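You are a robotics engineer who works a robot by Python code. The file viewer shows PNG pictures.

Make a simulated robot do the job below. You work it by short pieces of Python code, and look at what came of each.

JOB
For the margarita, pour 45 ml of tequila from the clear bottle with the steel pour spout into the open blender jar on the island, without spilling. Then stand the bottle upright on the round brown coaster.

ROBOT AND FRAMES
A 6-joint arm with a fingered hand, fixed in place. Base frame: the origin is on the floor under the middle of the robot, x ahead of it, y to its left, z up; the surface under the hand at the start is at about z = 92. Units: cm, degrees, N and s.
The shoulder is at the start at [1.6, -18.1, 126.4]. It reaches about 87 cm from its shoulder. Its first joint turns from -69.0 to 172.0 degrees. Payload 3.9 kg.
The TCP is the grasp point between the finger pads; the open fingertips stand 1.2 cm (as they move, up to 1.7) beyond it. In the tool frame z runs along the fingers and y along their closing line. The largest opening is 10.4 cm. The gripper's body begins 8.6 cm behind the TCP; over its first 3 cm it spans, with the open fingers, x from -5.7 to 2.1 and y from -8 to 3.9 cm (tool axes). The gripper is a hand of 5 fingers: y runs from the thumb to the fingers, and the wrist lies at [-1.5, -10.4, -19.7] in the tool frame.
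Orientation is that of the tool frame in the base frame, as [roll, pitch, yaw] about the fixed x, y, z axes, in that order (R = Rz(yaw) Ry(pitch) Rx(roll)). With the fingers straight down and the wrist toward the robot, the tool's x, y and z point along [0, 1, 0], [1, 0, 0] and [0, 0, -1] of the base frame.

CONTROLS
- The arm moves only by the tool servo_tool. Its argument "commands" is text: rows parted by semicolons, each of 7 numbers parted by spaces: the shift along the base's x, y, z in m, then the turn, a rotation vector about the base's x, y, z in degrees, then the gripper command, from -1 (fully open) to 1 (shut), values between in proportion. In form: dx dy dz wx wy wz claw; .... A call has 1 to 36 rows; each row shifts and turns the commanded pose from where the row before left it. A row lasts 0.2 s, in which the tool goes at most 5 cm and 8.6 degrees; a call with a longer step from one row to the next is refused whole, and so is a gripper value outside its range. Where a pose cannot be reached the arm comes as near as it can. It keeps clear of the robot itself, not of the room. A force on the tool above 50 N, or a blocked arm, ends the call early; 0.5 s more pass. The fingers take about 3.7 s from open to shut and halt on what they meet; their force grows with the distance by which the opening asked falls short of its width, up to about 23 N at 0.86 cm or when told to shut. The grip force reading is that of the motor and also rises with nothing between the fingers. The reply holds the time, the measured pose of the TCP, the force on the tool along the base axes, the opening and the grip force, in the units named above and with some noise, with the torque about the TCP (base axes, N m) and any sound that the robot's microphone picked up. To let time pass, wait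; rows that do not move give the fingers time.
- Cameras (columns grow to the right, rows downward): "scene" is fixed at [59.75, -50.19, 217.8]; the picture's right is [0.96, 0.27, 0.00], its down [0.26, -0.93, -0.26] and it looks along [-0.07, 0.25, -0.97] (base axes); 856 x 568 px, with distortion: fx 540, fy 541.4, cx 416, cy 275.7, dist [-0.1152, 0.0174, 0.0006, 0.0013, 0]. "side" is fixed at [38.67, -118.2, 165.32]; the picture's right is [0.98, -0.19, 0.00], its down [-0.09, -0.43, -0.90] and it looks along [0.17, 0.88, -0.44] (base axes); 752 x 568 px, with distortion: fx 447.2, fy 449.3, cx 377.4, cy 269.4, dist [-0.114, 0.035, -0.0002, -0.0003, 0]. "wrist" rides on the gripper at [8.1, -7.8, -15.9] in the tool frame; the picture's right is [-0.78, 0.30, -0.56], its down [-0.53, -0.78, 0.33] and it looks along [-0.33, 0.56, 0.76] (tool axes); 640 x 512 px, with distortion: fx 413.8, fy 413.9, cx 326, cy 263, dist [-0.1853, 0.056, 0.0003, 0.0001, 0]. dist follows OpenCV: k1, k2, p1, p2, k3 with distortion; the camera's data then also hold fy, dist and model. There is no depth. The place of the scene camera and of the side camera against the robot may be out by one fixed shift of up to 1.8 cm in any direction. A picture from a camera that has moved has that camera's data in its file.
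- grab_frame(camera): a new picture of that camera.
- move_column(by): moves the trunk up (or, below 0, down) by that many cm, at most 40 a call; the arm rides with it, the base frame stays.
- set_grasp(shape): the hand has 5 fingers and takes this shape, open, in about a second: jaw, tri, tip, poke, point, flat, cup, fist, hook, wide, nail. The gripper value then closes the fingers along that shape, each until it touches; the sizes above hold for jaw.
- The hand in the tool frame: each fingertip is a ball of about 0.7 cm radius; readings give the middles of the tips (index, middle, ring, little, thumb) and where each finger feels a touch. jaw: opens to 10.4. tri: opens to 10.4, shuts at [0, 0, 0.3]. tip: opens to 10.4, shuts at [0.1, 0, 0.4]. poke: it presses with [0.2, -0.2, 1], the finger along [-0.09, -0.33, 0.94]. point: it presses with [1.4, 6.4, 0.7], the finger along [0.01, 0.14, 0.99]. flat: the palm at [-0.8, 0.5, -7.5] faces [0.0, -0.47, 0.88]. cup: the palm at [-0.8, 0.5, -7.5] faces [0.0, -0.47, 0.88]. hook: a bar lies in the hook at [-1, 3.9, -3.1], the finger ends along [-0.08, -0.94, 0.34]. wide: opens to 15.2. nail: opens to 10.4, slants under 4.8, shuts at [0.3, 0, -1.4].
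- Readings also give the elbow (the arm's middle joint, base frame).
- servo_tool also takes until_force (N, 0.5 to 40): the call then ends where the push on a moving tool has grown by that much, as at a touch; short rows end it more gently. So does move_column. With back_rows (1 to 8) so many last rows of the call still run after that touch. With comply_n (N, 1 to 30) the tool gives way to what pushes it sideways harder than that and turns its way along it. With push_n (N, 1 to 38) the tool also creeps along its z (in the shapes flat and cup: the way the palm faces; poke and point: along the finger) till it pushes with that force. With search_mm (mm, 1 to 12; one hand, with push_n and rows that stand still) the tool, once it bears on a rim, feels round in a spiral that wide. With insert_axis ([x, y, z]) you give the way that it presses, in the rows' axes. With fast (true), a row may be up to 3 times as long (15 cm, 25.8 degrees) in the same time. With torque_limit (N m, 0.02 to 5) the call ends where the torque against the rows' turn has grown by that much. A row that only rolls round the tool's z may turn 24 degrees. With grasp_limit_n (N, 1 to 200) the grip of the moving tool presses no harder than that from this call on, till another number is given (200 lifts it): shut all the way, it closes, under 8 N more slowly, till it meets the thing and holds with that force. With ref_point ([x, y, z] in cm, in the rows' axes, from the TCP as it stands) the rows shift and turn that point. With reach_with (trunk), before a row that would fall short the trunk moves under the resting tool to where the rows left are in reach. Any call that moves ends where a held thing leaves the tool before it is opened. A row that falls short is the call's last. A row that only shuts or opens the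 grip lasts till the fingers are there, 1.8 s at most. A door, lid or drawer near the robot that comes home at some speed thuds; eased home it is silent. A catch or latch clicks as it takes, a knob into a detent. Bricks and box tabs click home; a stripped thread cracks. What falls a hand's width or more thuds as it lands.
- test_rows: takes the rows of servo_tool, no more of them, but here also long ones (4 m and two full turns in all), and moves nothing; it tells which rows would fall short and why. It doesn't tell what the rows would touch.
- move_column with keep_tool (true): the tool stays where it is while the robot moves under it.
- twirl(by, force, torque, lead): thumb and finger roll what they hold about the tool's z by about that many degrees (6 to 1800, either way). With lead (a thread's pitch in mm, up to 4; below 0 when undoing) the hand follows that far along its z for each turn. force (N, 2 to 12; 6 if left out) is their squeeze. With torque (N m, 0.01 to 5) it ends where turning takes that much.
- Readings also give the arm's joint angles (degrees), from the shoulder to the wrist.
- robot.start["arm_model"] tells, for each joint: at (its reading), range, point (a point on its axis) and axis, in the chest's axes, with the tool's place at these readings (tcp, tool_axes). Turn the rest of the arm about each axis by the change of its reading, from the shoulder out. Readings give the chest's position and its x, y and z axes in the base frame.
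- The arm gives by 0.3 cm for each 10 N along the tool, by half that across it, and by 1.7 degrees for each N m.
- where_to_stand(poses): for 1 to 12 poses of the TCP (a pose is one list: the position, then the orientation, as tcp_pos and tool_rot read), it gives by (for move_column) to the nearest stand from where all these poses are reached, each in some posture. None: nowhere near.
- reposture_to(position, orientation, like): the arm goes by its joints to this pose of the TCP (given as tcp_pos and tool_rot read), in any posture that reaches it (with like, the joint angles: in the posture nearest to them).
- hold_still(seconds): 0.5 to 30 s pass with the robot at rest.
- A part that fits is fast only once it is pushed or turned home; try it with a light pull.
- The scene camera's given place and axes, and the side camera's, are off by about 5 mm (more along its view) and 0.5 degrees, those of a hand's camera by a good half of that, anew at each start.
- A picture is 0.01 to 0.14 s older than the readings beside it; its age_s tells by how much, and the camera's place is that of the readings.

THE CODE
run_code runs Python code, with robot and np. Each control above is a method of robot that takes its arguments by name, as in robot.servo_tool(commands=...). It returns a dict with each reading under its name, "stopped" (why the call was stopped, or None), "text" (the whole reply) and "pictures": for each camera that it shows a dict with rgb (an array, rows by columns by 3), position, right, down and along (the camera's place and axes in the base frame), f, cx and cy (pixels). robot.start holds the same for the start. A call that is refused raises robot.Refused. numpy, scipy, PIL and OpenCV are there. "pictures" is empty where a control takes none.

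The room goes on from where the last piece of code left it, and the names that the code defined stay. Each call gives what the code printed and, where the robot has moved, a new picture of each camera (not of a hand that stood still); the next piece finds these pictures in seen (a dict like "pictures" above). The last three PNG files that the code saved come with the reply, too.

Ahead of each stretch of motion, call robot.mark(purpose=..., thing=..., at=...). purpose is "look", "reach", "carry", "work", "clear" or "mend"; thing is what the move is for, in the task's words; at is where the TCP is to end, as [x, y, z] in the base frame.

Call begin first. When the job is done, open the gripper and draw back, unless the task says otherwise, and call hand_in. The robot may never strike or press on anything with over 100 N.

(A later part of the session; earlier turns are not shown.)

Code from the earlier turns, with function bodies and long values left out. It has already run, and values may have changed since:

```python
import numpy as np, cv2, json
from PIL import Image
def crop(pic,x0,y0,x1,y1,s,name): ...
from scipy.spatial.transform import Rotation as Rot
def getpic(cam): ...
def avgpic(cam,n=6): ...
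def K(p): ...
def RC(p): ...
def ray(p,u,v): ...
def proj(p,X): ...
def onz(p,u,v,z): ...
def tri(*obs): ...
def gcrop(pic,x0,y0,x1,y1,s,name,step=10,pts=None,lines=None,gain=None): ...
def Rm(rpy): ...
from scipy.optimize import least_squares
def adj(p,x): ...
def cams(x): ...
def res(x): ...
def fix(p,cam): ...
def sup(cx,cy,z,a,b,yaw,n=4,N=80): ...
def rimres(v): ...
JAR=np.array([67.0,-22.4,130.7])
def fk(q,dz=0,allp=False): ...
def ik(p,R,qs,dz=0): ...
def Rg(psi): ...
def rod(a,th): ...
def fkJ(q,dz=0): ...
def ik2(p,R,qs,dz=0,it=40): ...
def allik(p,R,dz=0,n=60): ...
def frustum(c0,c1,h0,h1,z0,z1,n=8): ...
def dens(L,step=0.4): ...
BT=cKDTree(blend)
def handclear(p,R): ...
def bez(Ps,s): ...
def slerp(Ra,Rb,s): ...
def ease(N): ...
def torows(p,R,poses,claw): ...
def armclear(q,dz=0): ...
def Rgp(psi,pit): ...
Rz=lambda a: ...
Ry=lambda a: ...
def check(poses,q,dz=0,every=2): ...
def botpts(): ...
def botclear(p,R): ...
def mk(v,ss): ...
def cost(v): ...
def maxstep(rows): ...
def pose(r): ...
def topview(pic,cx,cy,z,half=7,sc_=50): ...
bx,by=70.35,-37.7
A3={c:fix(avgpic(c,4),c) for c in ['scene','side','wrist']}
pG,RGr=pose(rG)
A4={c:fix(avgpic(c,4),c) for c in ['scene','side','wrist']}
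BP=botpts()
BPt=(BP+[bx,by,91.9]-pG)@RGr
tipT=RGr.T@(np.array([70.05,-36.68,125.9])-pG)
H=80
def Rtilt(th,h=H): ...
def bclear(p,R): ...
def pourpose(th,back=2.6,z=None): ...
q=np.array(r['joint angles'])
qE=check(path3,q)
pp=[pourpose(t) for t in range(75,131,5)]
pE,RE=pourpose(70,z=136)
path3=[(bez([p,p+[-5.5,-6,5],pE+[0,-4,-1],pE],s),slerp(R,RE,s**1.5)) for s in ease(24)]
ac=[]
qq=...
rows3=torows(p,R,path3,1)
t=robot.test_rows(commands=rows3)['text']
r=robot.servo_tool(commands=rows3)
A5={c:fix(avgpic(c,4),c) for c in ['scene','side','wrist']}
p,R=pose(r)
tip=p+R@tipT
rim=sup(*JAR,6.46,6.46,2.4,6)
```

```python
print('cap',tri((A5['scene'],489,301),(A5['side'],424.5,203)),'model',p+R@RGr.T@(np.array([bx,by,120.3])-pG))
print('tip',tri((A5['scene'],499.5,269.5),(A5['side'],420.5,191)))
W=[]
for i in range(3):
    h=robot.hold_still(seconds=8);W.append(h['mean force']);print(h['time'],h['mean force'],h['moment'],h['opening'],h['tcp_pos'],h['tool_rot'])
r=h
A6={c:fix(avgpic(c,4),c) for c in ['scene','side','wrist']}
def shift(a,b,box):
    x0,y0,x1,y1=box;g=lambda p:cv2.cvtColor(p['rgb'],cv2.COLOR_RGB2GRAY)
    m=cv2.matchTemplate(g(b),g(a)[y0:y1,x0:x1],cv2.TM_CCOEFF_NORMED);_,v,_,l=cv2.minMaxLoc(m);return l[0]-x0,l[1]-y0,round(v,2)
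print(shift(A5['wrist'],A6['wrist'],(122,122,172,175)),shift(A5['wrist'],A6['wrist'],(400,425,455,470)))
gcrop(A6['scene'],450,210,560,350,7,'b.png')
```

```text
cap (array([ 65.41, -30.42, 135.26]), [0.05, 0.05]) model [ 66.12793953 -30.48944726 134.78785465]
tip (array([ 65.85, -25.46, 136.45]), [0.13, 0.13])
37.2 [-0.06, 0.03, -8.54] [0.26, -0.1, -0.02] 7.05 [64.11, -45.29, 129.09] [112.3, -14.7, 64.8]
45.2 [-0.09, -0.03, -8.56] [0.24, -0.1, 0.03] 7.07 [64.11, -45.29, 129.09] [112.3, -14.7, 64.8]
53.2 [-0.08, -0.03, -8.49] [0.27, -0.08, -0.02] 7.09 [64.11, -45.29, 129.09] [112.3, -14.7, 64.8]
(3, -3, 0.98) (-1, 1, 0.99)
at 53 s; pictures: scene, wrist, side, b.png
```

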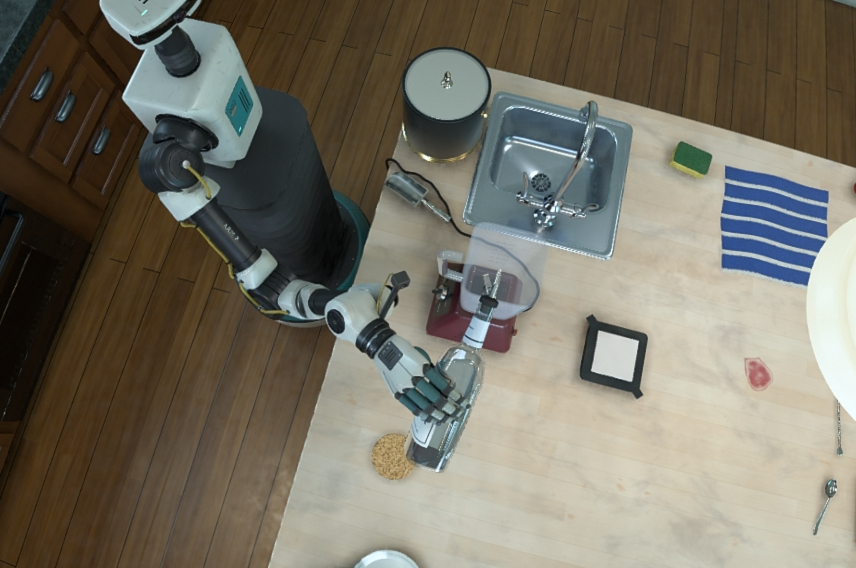

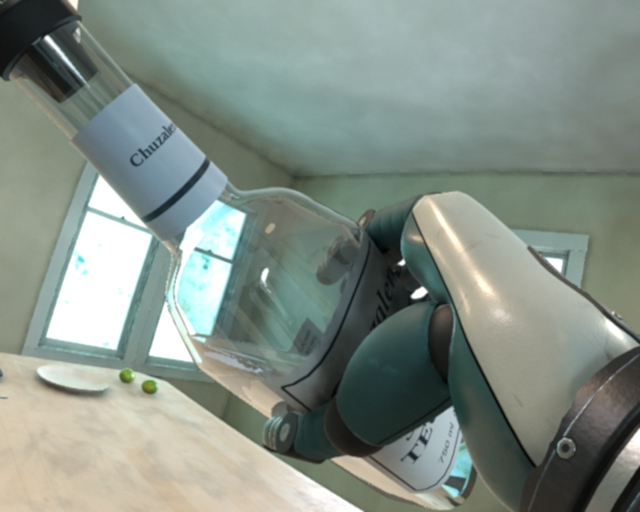

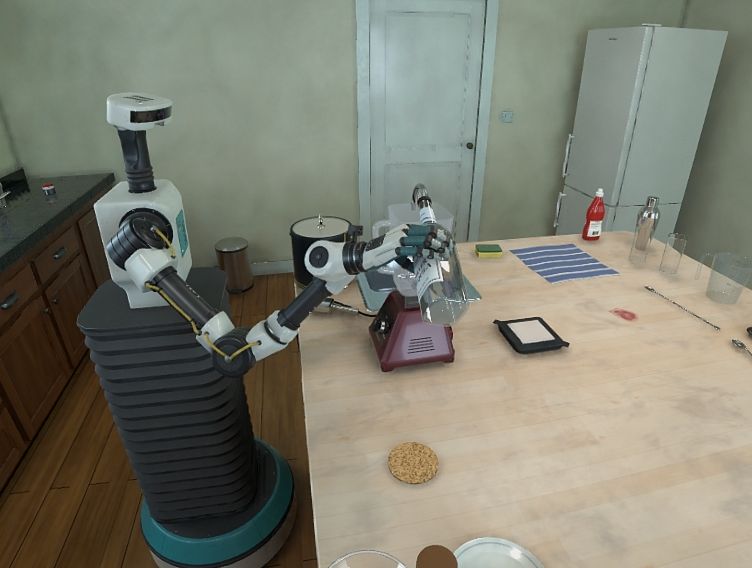

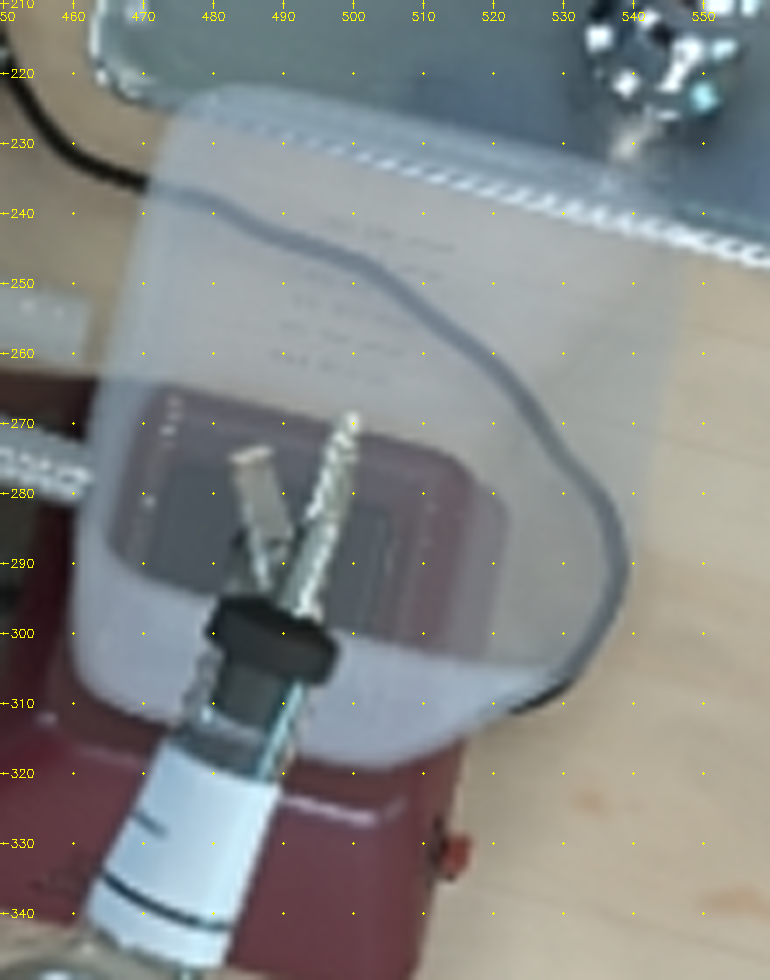

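```python
W0=8.537;NPML=0.95*9.81e-3
p,R=pose(r);tipT=R.T@(np.array([65.85,-25.4,136.7])-p)
def pourpose(th):
    s=np.clip((th-70)/20,0,1);s=s*s*(3-2*s)
    tip=np.array([65.85,-25.4,0])*(1-s)+np.array([66.7,-24.4,0])*s;tip[2]=np.interp(th,[70,100],[136.7,133.6])
    Rr=Rz(H)@Ry(th-70)@Rz(-H)@R70;return tip-Rr@tipT,Rr
p70,R70=p.copy(),R.copy()
TH=101
down=[pourpose(70+(TH-70)*s) for s in ease(8)]
up=[pourpose(t) for t in (93.5,85.2,77.5,72.3,70)]
print([bclear(*x) for x in down])
rows_d=torows(p70,R70,down+[down[-1]]*3,1);rows_u=torows(*down[-1],up,1)
print(maxstep(rows_d),maxstep(rows_u));t=robot.test_rows(commands=rows_d+'; '+rows_u)['text'];assert t.startswith('every') and maxstep(rows_u)[1]<8.6 and maxstep(rows_u)[0]<5
Qs=np.linspace(0,22,221);ll=np.zeros_like(Qs);log=[]
robot.mark(purpose='work',thing='pour 45 ml of tequila into the open blender jar',at=[float(x) for x in down[-1][0].round(1)])
tA=r['time']
try:
    rd=robot.servo_tool(commands=rows_d);t0=tA+1.35;tn=rd['time']
    while not rd['stopped']:
        w=np.exp(ll-ll.max());Q97=Qs[np.searchsorted(np.cumsum(w)/w.sum(),0.95)]
        if (log and Q97*(tn+1.4-t0)>47) or tn-t0>9: break
        dt=0.5 if len(log)<4 else 1.0
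        h=robot.hold_still(seconds=dt);tn=h['time'];m=(W0+h['mean force'][2])/NPML
        ll+=-.5*((m-Qs*(tn-dt/2-t0))/(0.085/np.sqrt(dt)/NPML))**2;log.append((tn,round(m),h['moment'],float(Q97)))
finally:
    r=robot.servo_tool(commands=rows_u)
print(tA,rd['text']);print(*log,sep='\n');print(r['text'])
gcrop(fix(rd['pictures']['side'],'side'),370,150,480,320,6,'a.png');gcrop(fix(rd['pictures']['scene'],'scene'),450,210,560,350,7,'b.png');Image.fromarray(rd['pictures']['wrist']['rgb']).save('c.png')
for i in range(2):
    h=robot.hold_still(seconds=8);print(h['time'],h['mean force'],(W0+h['mean force'][2])/NPML,h['moment'])
r=h
```

```text
[2.9, 2.8, 2.6, 2.4, 2.3, 2.2, 2.2, 2.3]
(np.float64(1.531295529935355), np.float64(5.691411863501007)) (np.float64(2.22650645631222), np.float64(8.300045602284364))
53.2 time: 55.4
tcp_pos: [64.79, -45.46, 137.33]
tool_rot: [104.5, 15.2, 64.9]
ft_force: [-0.7, 0.1, -8.3]
mean force: [0.15, -0.04, -8.53]
moment: [0.06, -0.06, 0.04]
opening: 7.09
grip_force: 22.3
shape: jaw
fingertips: [[0.61, 3.76, 0.47], [-1.05, 3.85, 0.44], [-2.69, 3.84, 0.11], [-4.16, 3.68, -1.18], [0.02, -4.72, 0.34]]
touch: [[0.61, 3.34, 0.44], [-1.01, 3.42, 0.45], [-2.68, 3.36, 0.01], [-4.16, 3.14, -1.15], [0.06, -4.31, -0.27]]
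joint angles: [48.7, 26.8, 0.0, 94.9, -9.1, -34.5, 8.0]
elbow: [25.52, -32.9, 108.54]
joints allow a turn about the tool's z of: [170.0, -160.0]
trunk travel left (down, up): [-36.7, 9.0]
chest position: [-1.99, -0.58, 126.3]
chest axes: [[0.9997, 0.0001, -0.0254], [0.0, 1.0, 0.004], [0.0254, -0.004, 0.9997]]
(56.0, 23, [0.04, -0.06, 0.0], 20.900000000000002)
time: 57.6
tcp_pos: [64.18, -45.34, 129.12]
tool_rot: [112.7, -15.2, 64.7]
ft_force: [-0.7, -0.3, -8.5]
moment: [0.24, -0.06, 0.02]
opening: 7.1
grip_force: 23.2
shape: jaw
fingertips: [[0.58, 3.74, 0.43], [-1.19, 3.88, 0.4], [-2.73, 3.81, 0.07], [-4.16, 3.68, -1.18], [0.07, -4.73, 0.26]]
touch: [[0.63, 3.44, 0.5], [-1.08, 3.47, 0.25], [-2.69, 3.29, 0.04], -, [0.0, -4.32, -0.27]]
joint angles: [39.6, 25.2, 0.0, 95.4, -26.0, -40.1, 52.6]
elbow: [22.39, -32.15, 104.6]
joints allow a turn about the tool's z of: [150.0, -190.0]
trunk travel left (down, up): [-36.7, 9.0]
chest position: [-2.0, -0.56, 126.3]
chest axes: [[0.9997, 0.0001, -0.0254], [0.0, 1.0, 0.0039], [0.0254, -0.0039, 0.9997]]
Traceback (most recent call last):
  File "code26", line 29, in <module>
    gcrop(fix(rd['pictures']['side'],'side'),370,150,480,320,6,'a.png');gcrop(fix(rd['pictures']['scene'],'scene'),450,210,560,350,7,'b.png');Image.fromarray(rd['pictures']['wrist']['rgb']).save('c.png')
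              ~~~~~~~~~~~~~~^^^^^^^^
KeyError: 'side'
at 58 s; pictures: scene, wrist, side
```

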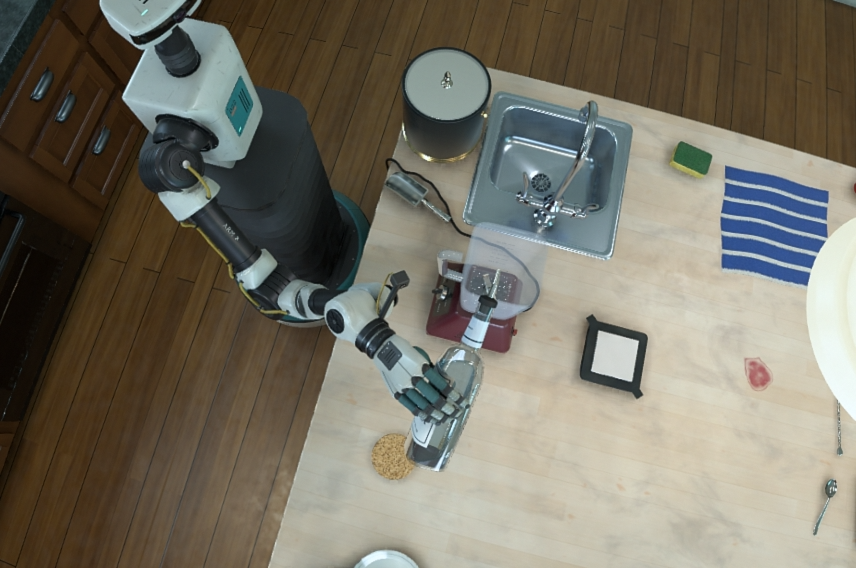

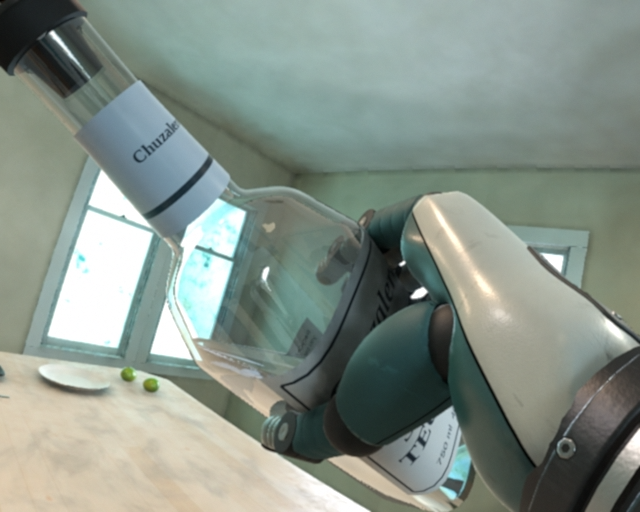

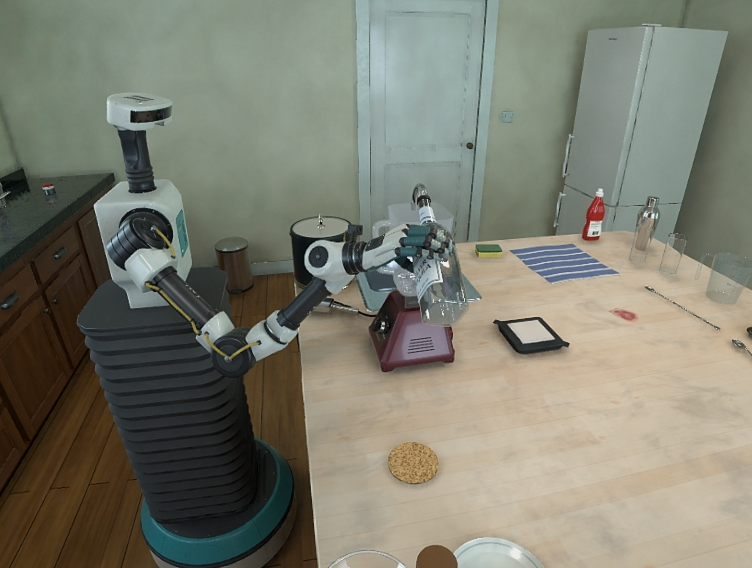

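```python
W1=[]
for i in range(3):
    h=robot.hold_still(seconds=8);W1.append(h['mean force']);print(h['time'],h['mean force'],(W0+h['mean force'][2])/NPML,h['moment'],h['opening'])
r=h
A7={c:fix(avgpic(c,4),c) for c in ['scene','side','wrist']}
print(shift(A5['wrist'],A7['wrist'],(122,122,172,175)),shift(A5['wrist'],A7['wrist'],(400,425,455,470)))
gcrop(A7['scene'],420,210,560,380,6,'b.png',step=0)
gcrop(A7['side'],350,170,490,400,5,'a.png',step=0)
```

```text
67.2 [0.01, -0.07, -8.44] 10.408283706207555 [0.23, -0.12, 0.02] 7.2
75.2 [-0.02, 0.1, -8.5] 3.9701700735018846 [0.26, -0.09, 0.01] 7.21
83.2 [-0.09, -0.05, -8.29] 26.503567787971637 [0.25, -0.1, -0.02] 7.2
(10, -6, 0.96) (-3, 1, 0.97)
at 83 s; pictures: scene, wrist, side, b.png, a.png
```

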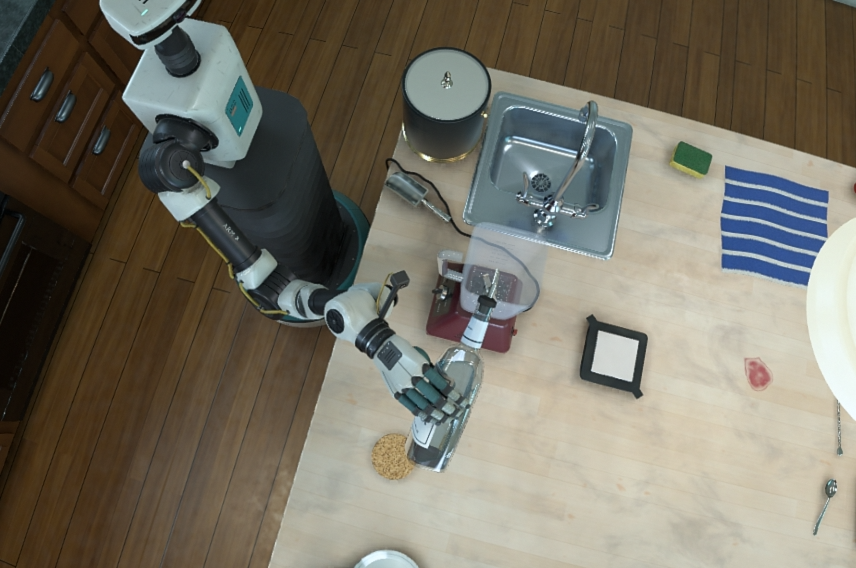

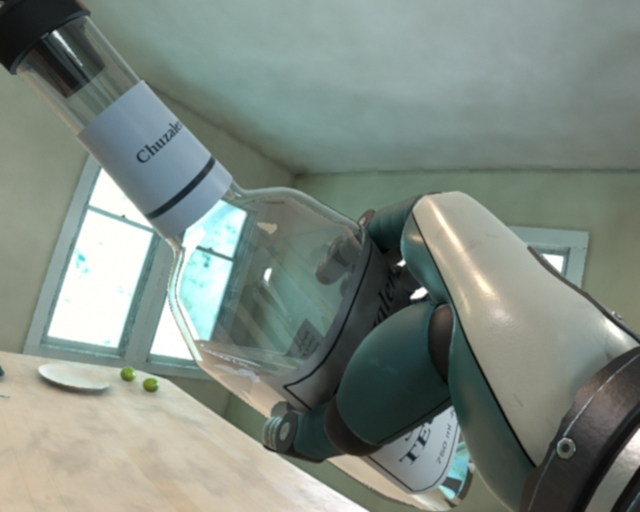

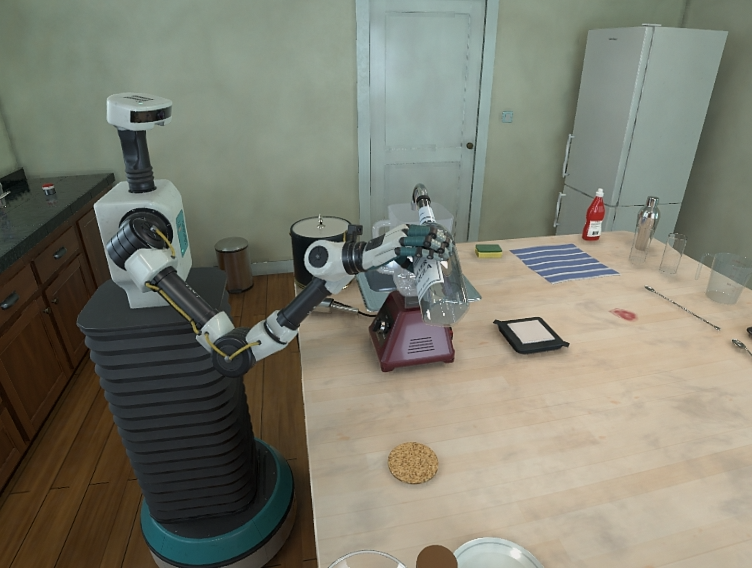

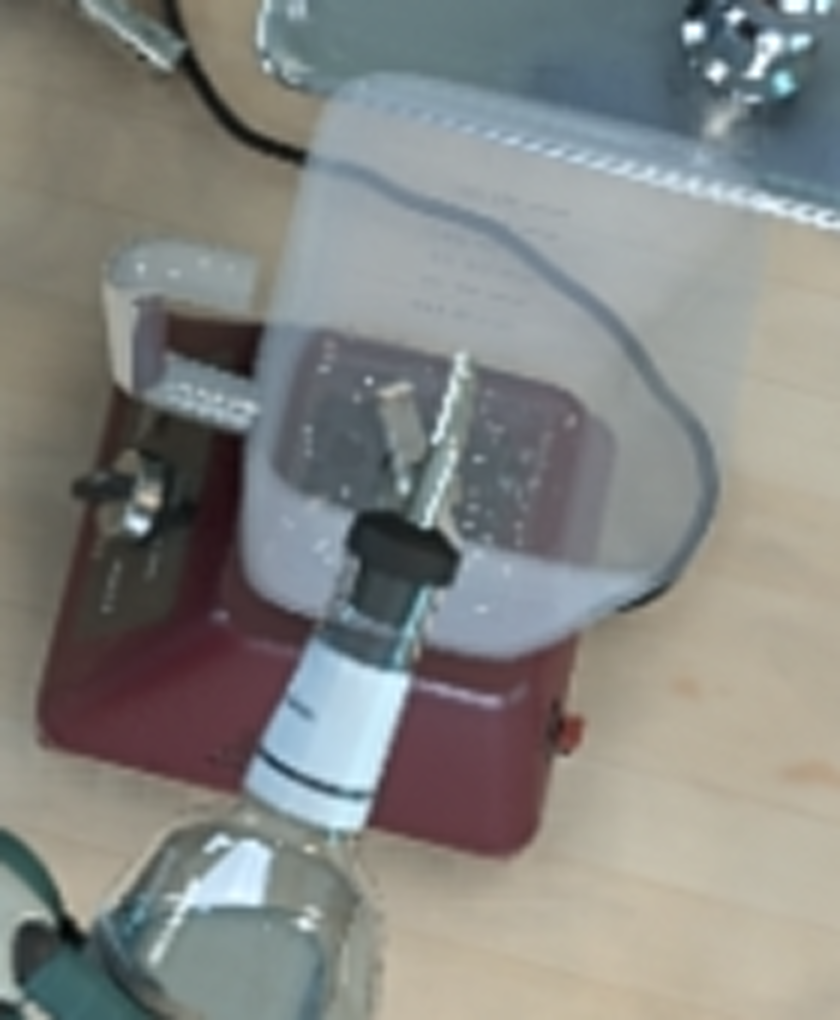

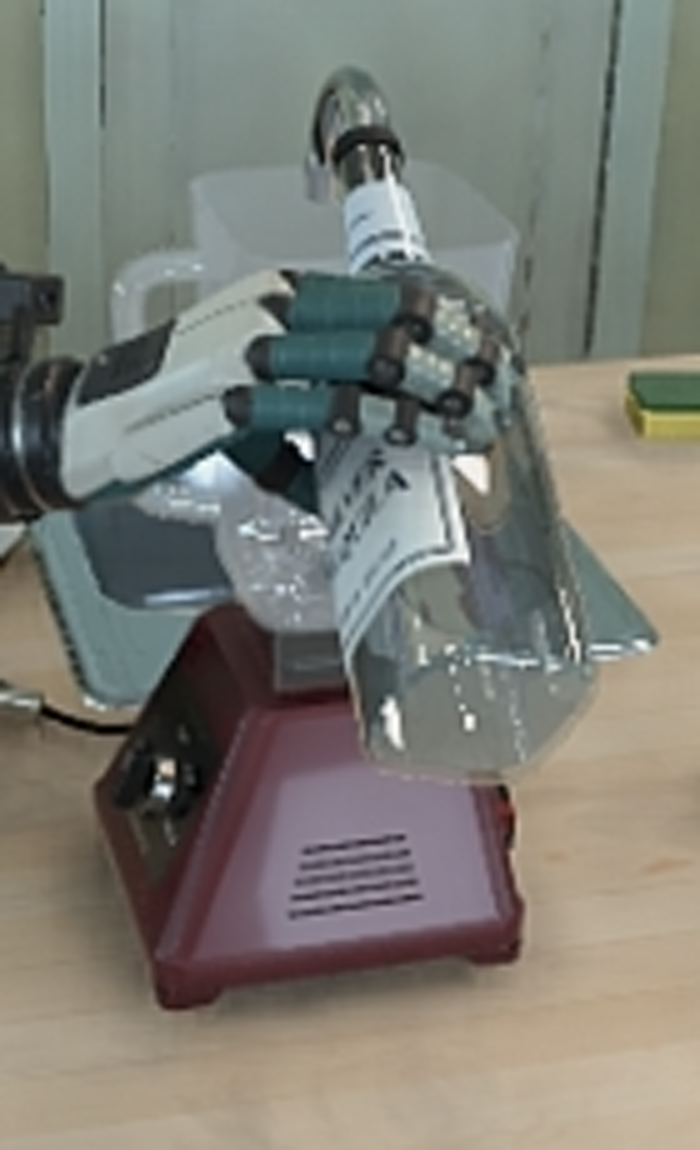

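```python
def weigh(n,dt=0.5):
    global r
    M=[];F=[];Mo=[]
    for i in range(n):
        r=robot.hold_still(seconds=dt);M.append(r['mean force']);F.append(r['ft_force']);Mo.append(r['moment'])
    M,F,Mo=map(np.array,(M,F,Mo))
    print('t',r['time'],'mean',M.mean(0).round(3),'sd',M.std(0,ddof=1).round(3),'inst',F.mean(0).round(2),F.std(0).round(2),'mom',Mo.mean(0).round(3),'ml',round((W0+M[:,2].mean())/NPML,1))
    return M
Ma=weigh(24);print(Ma[:,2])
```

```text
t 95.5 mean [-0.023 -0.05  -8.298] sd [0.292 0.221 0.159] inst [-0.01 -0.1  -8.25] [0.44 0.55 0.48] mom [ 0.25  -0.095 -0.009] ml 25.7
[-8.26 -8.52 -8.34 -8.13 -8.67 -8.42 -8.12 -8.27 -8.5  -8.24 -8.3  -8.27 -8.22 -8.34 -8.37 -8.25 -8.15 -7.99 -8.38 -8.48 -8.17 -8.26 -8.05 -8.44]
at 95 s; pictures: scene, wrist, side
```

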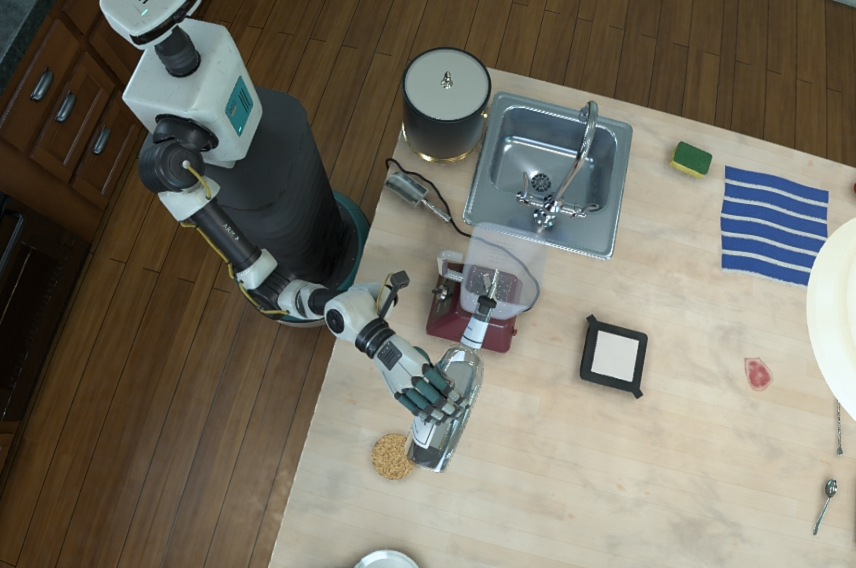

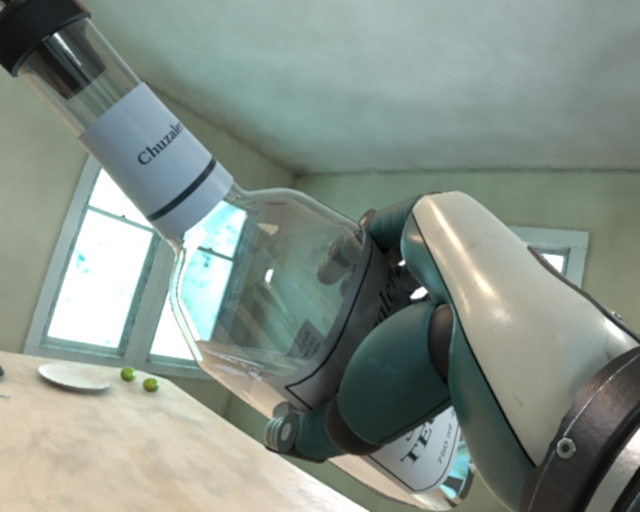

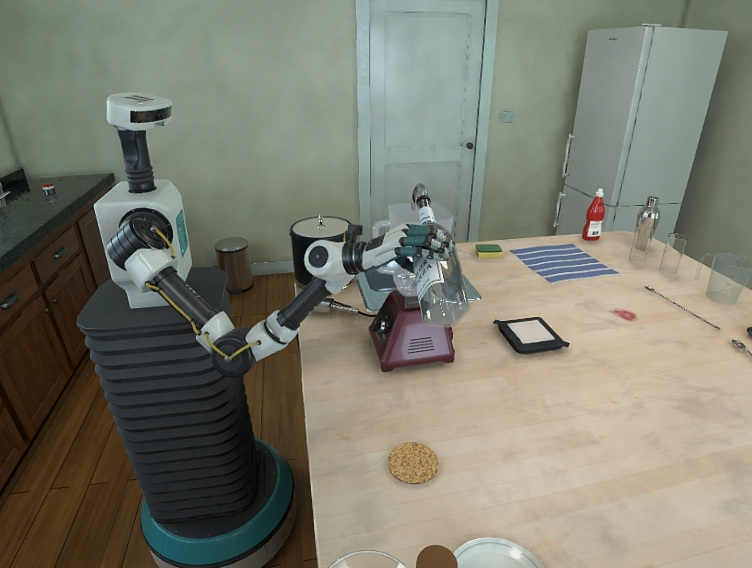

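```python
Mb=weigh(2,30);print(Mb)
A8={c:fix(avgpic(c,4),c) for c in ['scene','side','wrist']}
print(r['text'])
print(shift(A5['wrist'],A8['wrist'],(122,122,172,175)),shift(A5['wrist'],A8['wrist'],(400,425,455,470)))
gcrop(A8['scene'],450,240,530,350,9,'b.png')
gcrop(A8['side'],390,165,460,235,12,'a.png')
Image.fromarray(cv2.resize(np.hstack([a['scene']['rgb'][330:480,400:495] for a in (A5,A6,A7,A8)]),None,fx=4,fy=4,interpolation=cv2.INTER_CUBIC)).save('c.png')
```

```text
t 155.5 mean [-0.015  0.01  -8.355] sd [0.049 0.028 0.078] inst [-0.15  0.45 -8.15] [0.25 0.35 0.75] mom [ 0.255 -0.075  0.005] ml 19.5
[[ 0.02  0.03 -8.3 ]
 [-0.05 -0.01 -8.41]]
time: 155.5
tcp_pos: [64.17, -45.35, 129.15]
tool_rot: [112.7, -15.1, 64.7]
ft_force: [0.1, 0.1, -8.9]
mean force: [-0.05, -0.01, -8.41]
moment: [0.23, -0.07, 0.03]
opening: 7.26
grip_force: 23.3
shape: jaw
fingertips: [[0.6, 3.75, 0.51], [-1.15, 3.86, 0.48], [-2.83, 3.81, 0.07], [-4.16, 3.68, -1.18], [-0.01, -4.68, 0.34]]
touch: [[0.57, 3.41, 0.47], [-1.09, 3.39, 0.41], [-2.64, 3.29, 0.01], -, [0.01, -4.28, -0.24]]
joint angles: [39.7, 25.2, 0.0, 95.4, -25.9, -40.1, 52.4]
elbow: [22.39, -32.15, 104.6]
trunk travel left (down, up): [-36.7, 9.0]
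chest position: [-2.01, -0.57, 126.3]
chest axes: [[0.9997, 0.0001, -0.0253], [0.0, 1.0, 0.004], [0.0253, -0.004, 0.9997]]
(14, -7, 0.94) (-4, 2, 0.94)
at 155 s; pictures: scene, wrist, side, b.png, a.png, c.png
```

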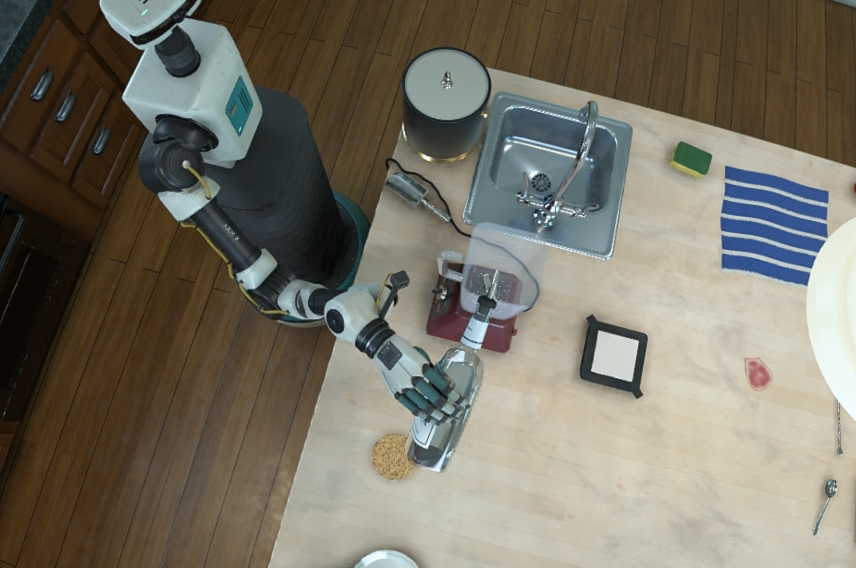

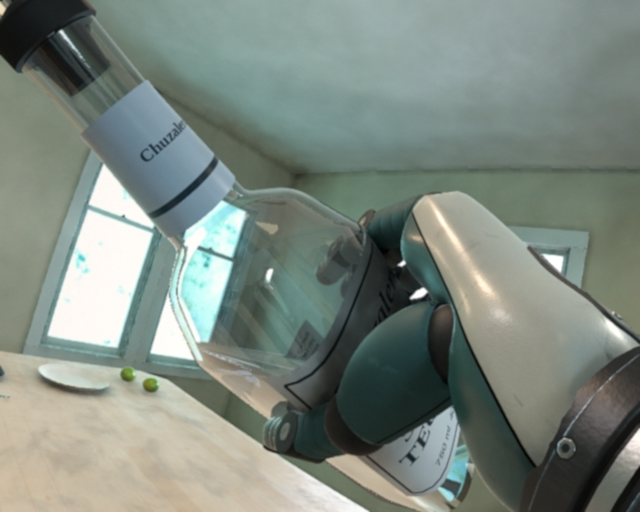

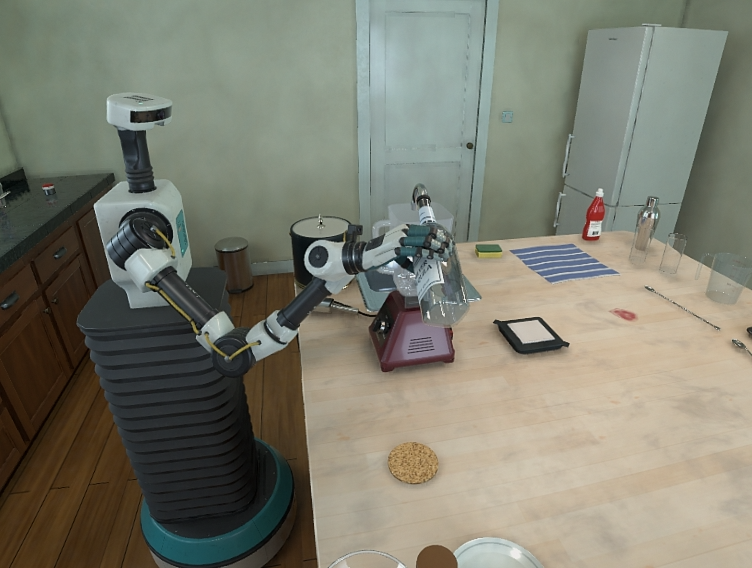

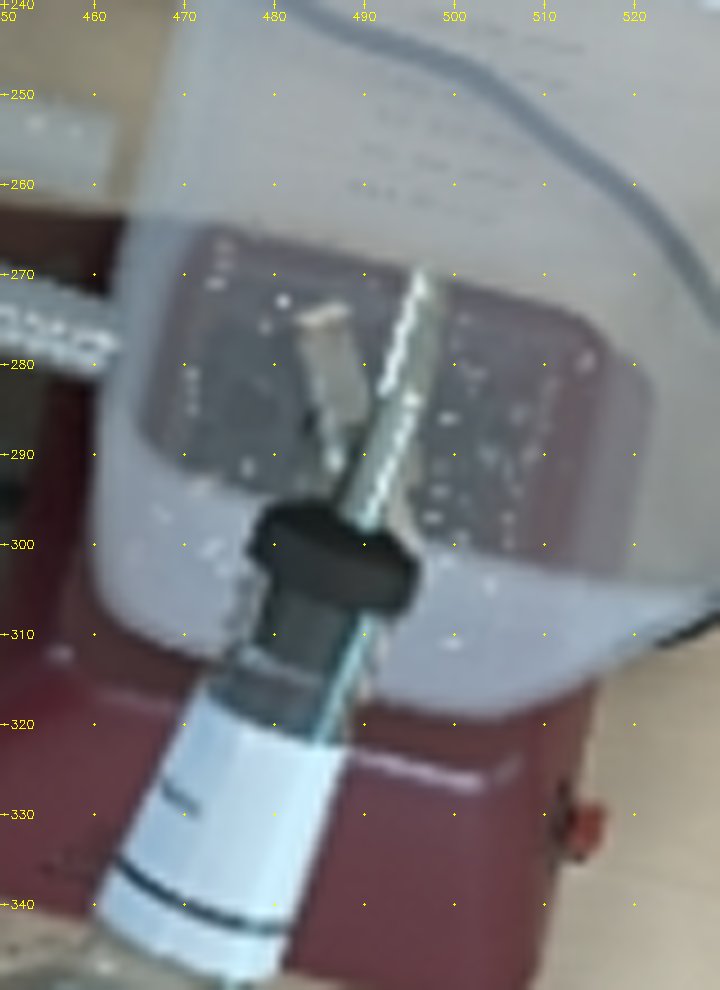

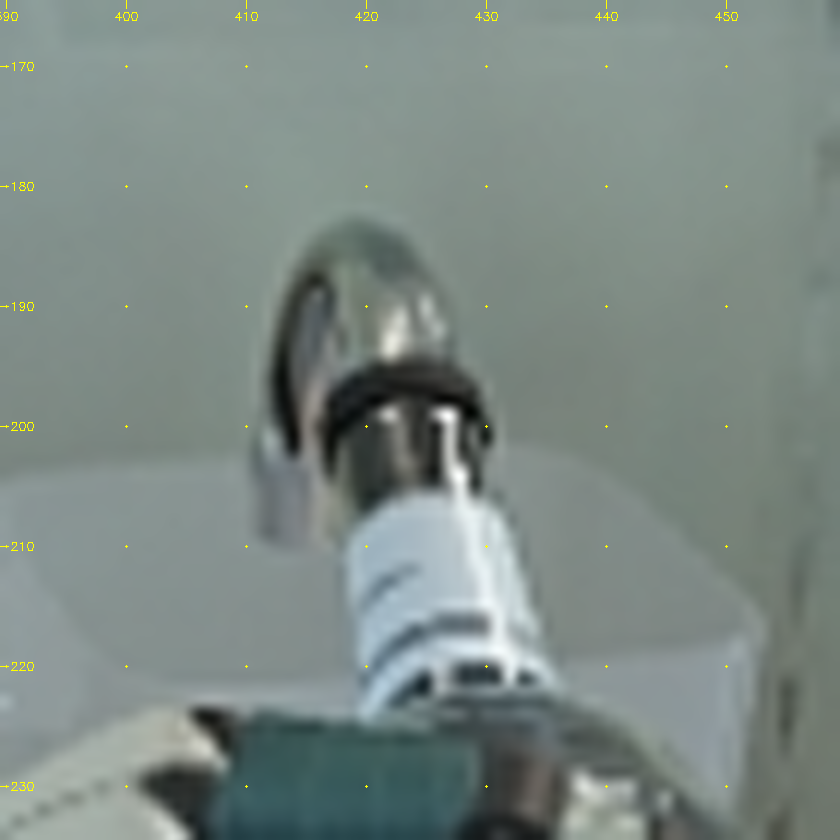

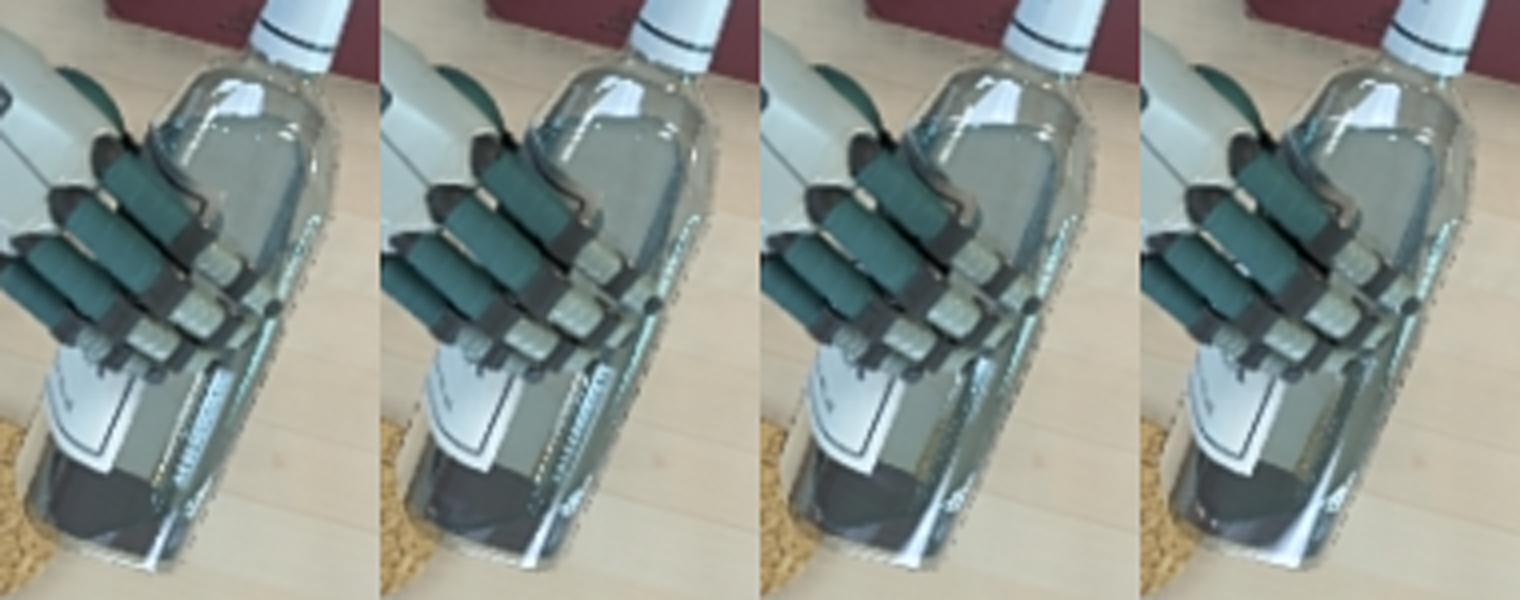

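```python
def level_view(pic,head=None,fov=0.62,Wd=1200,Hh=500,pitch=-6):
    # virtual level camera
    head=head if head is not None else -5
    f=Wd/2/fov;al=Rz(head)@Ry(-pitch)@[1,0,0];ri=Rz(head)@[0,-1,0];dn=np.cross(al,ri)
    U,V=np.meshgrid(np.arange(Wd)-Wd/2,np.arange(Hh)-Hh/2)
    D=al+U.ravel()[:,None]/f*ri+V.ravel()[:,None]/f*dn
    uv=proj(pic,pic['position']+D*10).reshape(Hh,Wd,2).astype(np.float32)
    return cv2.remap(pic['rgb'],uv[...,0],uv[...,1],cv2.INTER_CUBIC)
for a in (A5,A6,A7,A8): print(a['wrist']['position'],ray(a['wrist'],240,355)[1])
hd=np.degrees(np.arctan2(*ray(A6['wrist'],245,355)[1][1::-1]))
Image.fromarray(np.vstack([level_view(a['wrist'],hd,0.22,1200,420,-8) for a in (A6,A7,A8)])).save('a.png')
gcrop(A6['wrist'],140,180,490,512,4,'b.png',step=0)
```

```text
[ 51.72 -30.32 130.11] [ 0.75987993 -0.63601306 -0.13442424]
[ 51.71 -30.31 130.11] [ 0.75995792 -0.63589957 -0.13452024]
[ 51.55 -30.31 130.21] [ 0.76050267 -0.63383461 -0.14102972]
[ 51.55 -30.31 130.22] [ 0.76053385 -0.63377738 -0.14111872]
at 155 s; pictures: a.png, b.png
```

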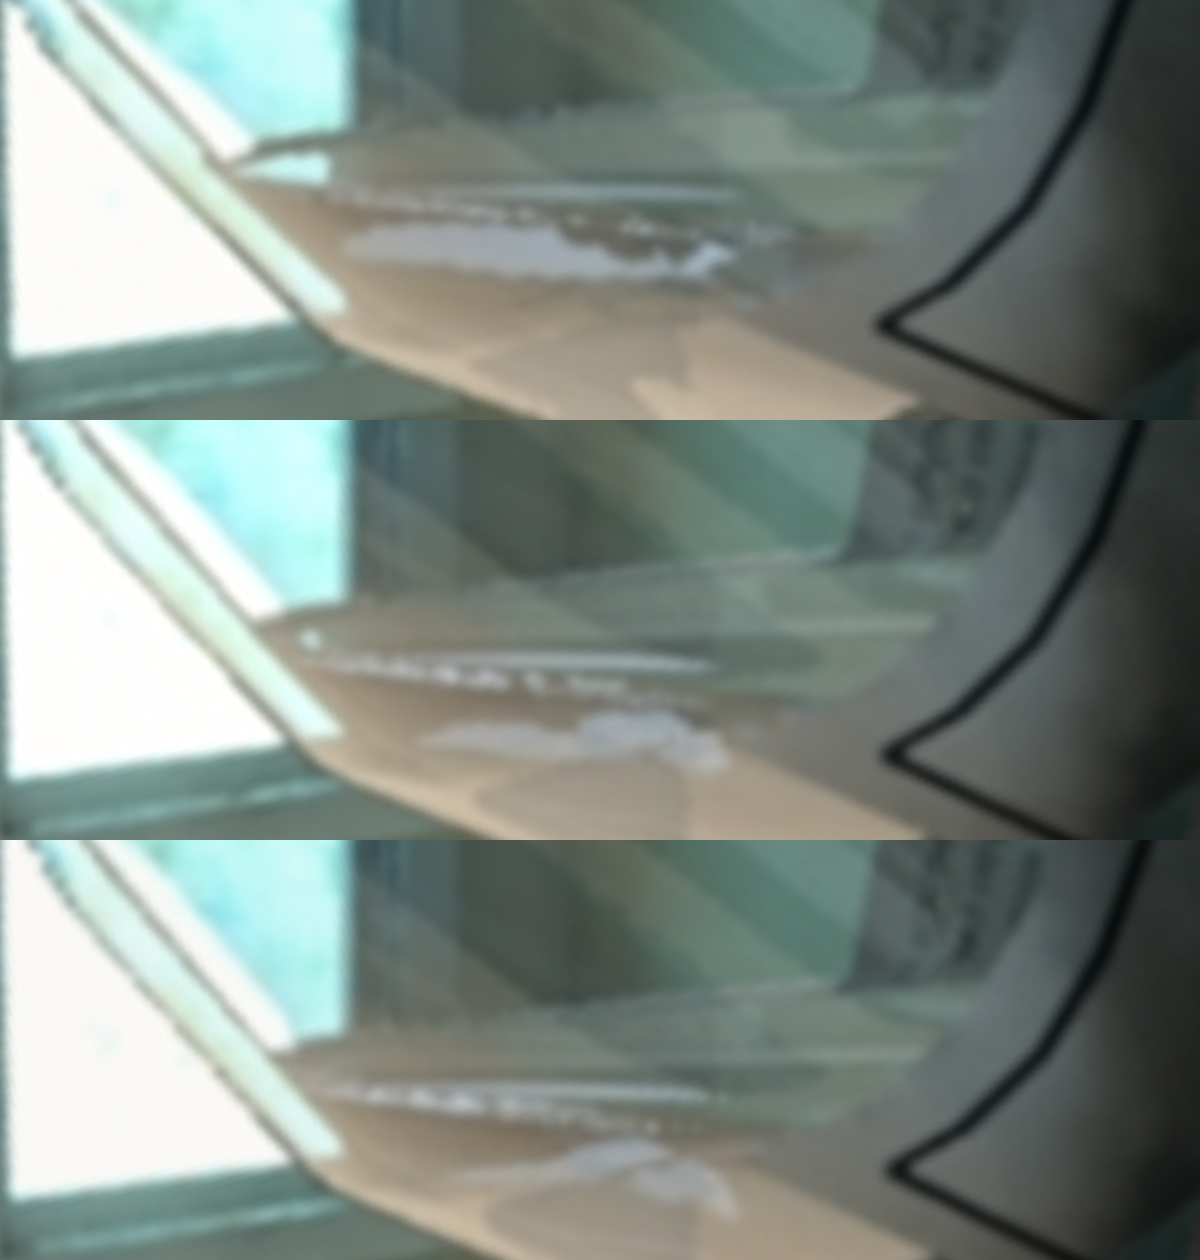

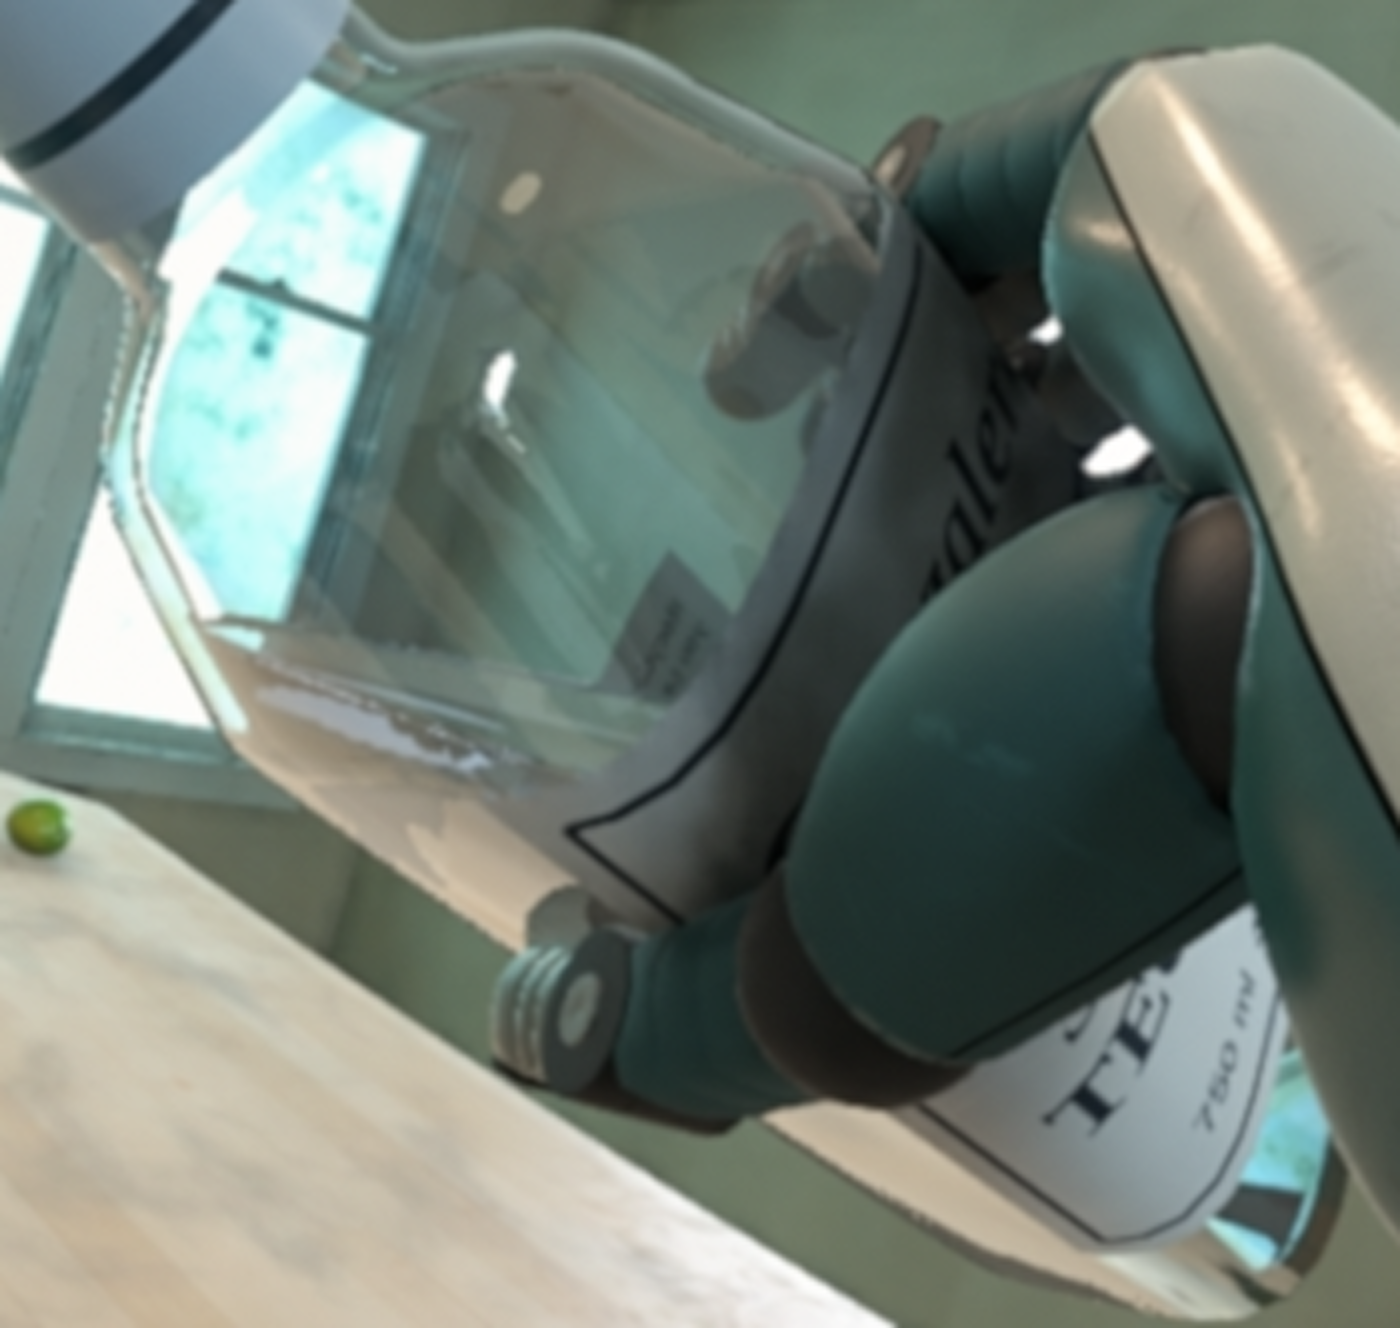

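```python
from scipy.ndimage import map_coordinates,gaussian_filter
PH=[0,16.4,19.6,20.2,20.9,29];PR=[3.77,3.77,3.0,2.6,1.55,1.4];PN=[3.1,3.1,2.6,2.4,2,2]
def inside(P,wall=0):
    h=P[...,2];a=np.interp(h,PH,PR)-wall;n=np.interp(h,PH,PN)
    return ((abs(P[...,0])/a)**n+(abs(P[...,1])/a)**n<1)&(h>(1.0 if wall else 0))&(h<29)
def rays(pic,uv):
    n=cv2.undistortPointsIter(np.array(uv,float)[:,None],K(pic),np.array(pic['dist'],float),None,None,(3,100,1e-9))[:,0]
    d=np.c_[n,np.ones(len(n))]@RC(pic);return d/np.linalg.norm(d,axis=1)[:,None]
def hit(pic,uv,T,wall=0,far=False):
    d=rays(pic,uv)@T[1];o=(pic['position']-T[0])@T[1];ts=np.arange(8,32,0.02)
    I=inside(o+d[:,None]*ts[None,:,None],wall);ok=I.any(1)
    k=len(ts)-1-I[:,::-1].argmax(1) if far else I.argmax(1)
    return o+d*ts[k][:,None],ok
def hp(pic,s):
    g=np.log(pic['rgb'].astype(float).mean(2)+8);return gaussian_filter(g,s)-gaussian_filter(g,s+3)
def mv(T,x):
    c=T[0]+T[1]@[0,0,12];dR=Rot.from_rotvec(x[3:],degrees=True).as_matrix();return c+x[:3]+dR@(T[0]-c),dR@T[1]
def mkref(pic,T,polys):
    m=np.zeros((512,640),np.uint8)
    for pl in polys: cv2.fillPoly(m,[np.array(pl,np.int32)],1)
    v,u=np.nonzero(m);k=(u+v)%2==0;uv=np.c_[u[k],v[k]];X,ok=hit(pic,uv,T);return pic,uv[ok],X[ok]
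def align(ref,pic,T,scales=(4,2,1)):
    rp,uv,X=ref
    for s in scales:
        a=hp(rp,s)[uv[:,1],uv[:,0]];B=hp(pic,s)
        def f(x):
            Tn=mv(T,x);q=proj(pic,X@Tn[1].T+Tn[0]);return map_coordinates(B,q.T[::-1],order=1,mode='nearest')-a
        so=least_squares(lambda y:f(y-1),np.ones(6),diff_step=2e-3,loss='soft_l1',f_scale=0.03,x_scale=[1,1,1,6,6,6]);T=mv(T,so.x-1)
    return T,round(float(np.corrcoef(so.fun+a,a)[0,1]),3)
def carry(T,pa,pb):
    M=Rot.from_matrix(RC(pb).T@RC(pa)).as_matrix();return pb['position']+M@(T[0]-pa['position']),M@T[1]
T3=(np.array([bx,by,91.9]),Rz(3))
ref3=mkref(A3['wrist'],T3,[[(70,155),(110,110),(198,178),(155,232)],[(358,245),(385,262),(385,300),(350,335),(318,385),(300,396),(272,384),(305,358),(335,305)],[(385,452),(420,428),(448,412),(458,440),(435,474),(415,474)]])
TT={};Tp,pp_=T3,A3['wrist']
for nm,a in (('4',A4),('5',A5),('6',A6)):
    Tp,cc=align(ref3,a['wrist'],carry(Tp,pp_,a['wrist']),(6,4,2,1));pp_=a['wrist'];TT[nm]=Tp
    print(nm,cc,'cap',(Tp[0]+Tp[1]@[0,0,28.4]).round(2),'tilt',np.degrees(np.arccos(Tp[1][2,2])).round(2))
def outl(T): return [sup(0,0,h,a,a,0,n)@T[1].T+T[0] for h,a,n in zip(PH,PR,PN)]
gcrop(A6['wrist'],0,0,640,512,2,'a.png',step=40,lines=outl(TT['6']))
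gcrop(A6['scene'],390,260,530,490,5,'b.png',step=0,lines=outl(TT['6']))
gcrop(A3['wrist'],0,0,640,512,2,'c.png',step=40,lines=outl(T3))
```

```text
4 0.993 cap [ 69.99 -38.66 123.22] tilt 0.46
5 0.954 cap [ 65.45 -30.6  135.32] tilt 66.89
6 0.949 cap [ 65.42 -30.66 135.5 ] tilt 66.16
at 155 s; pictures: a.png, b.png, c.png
```

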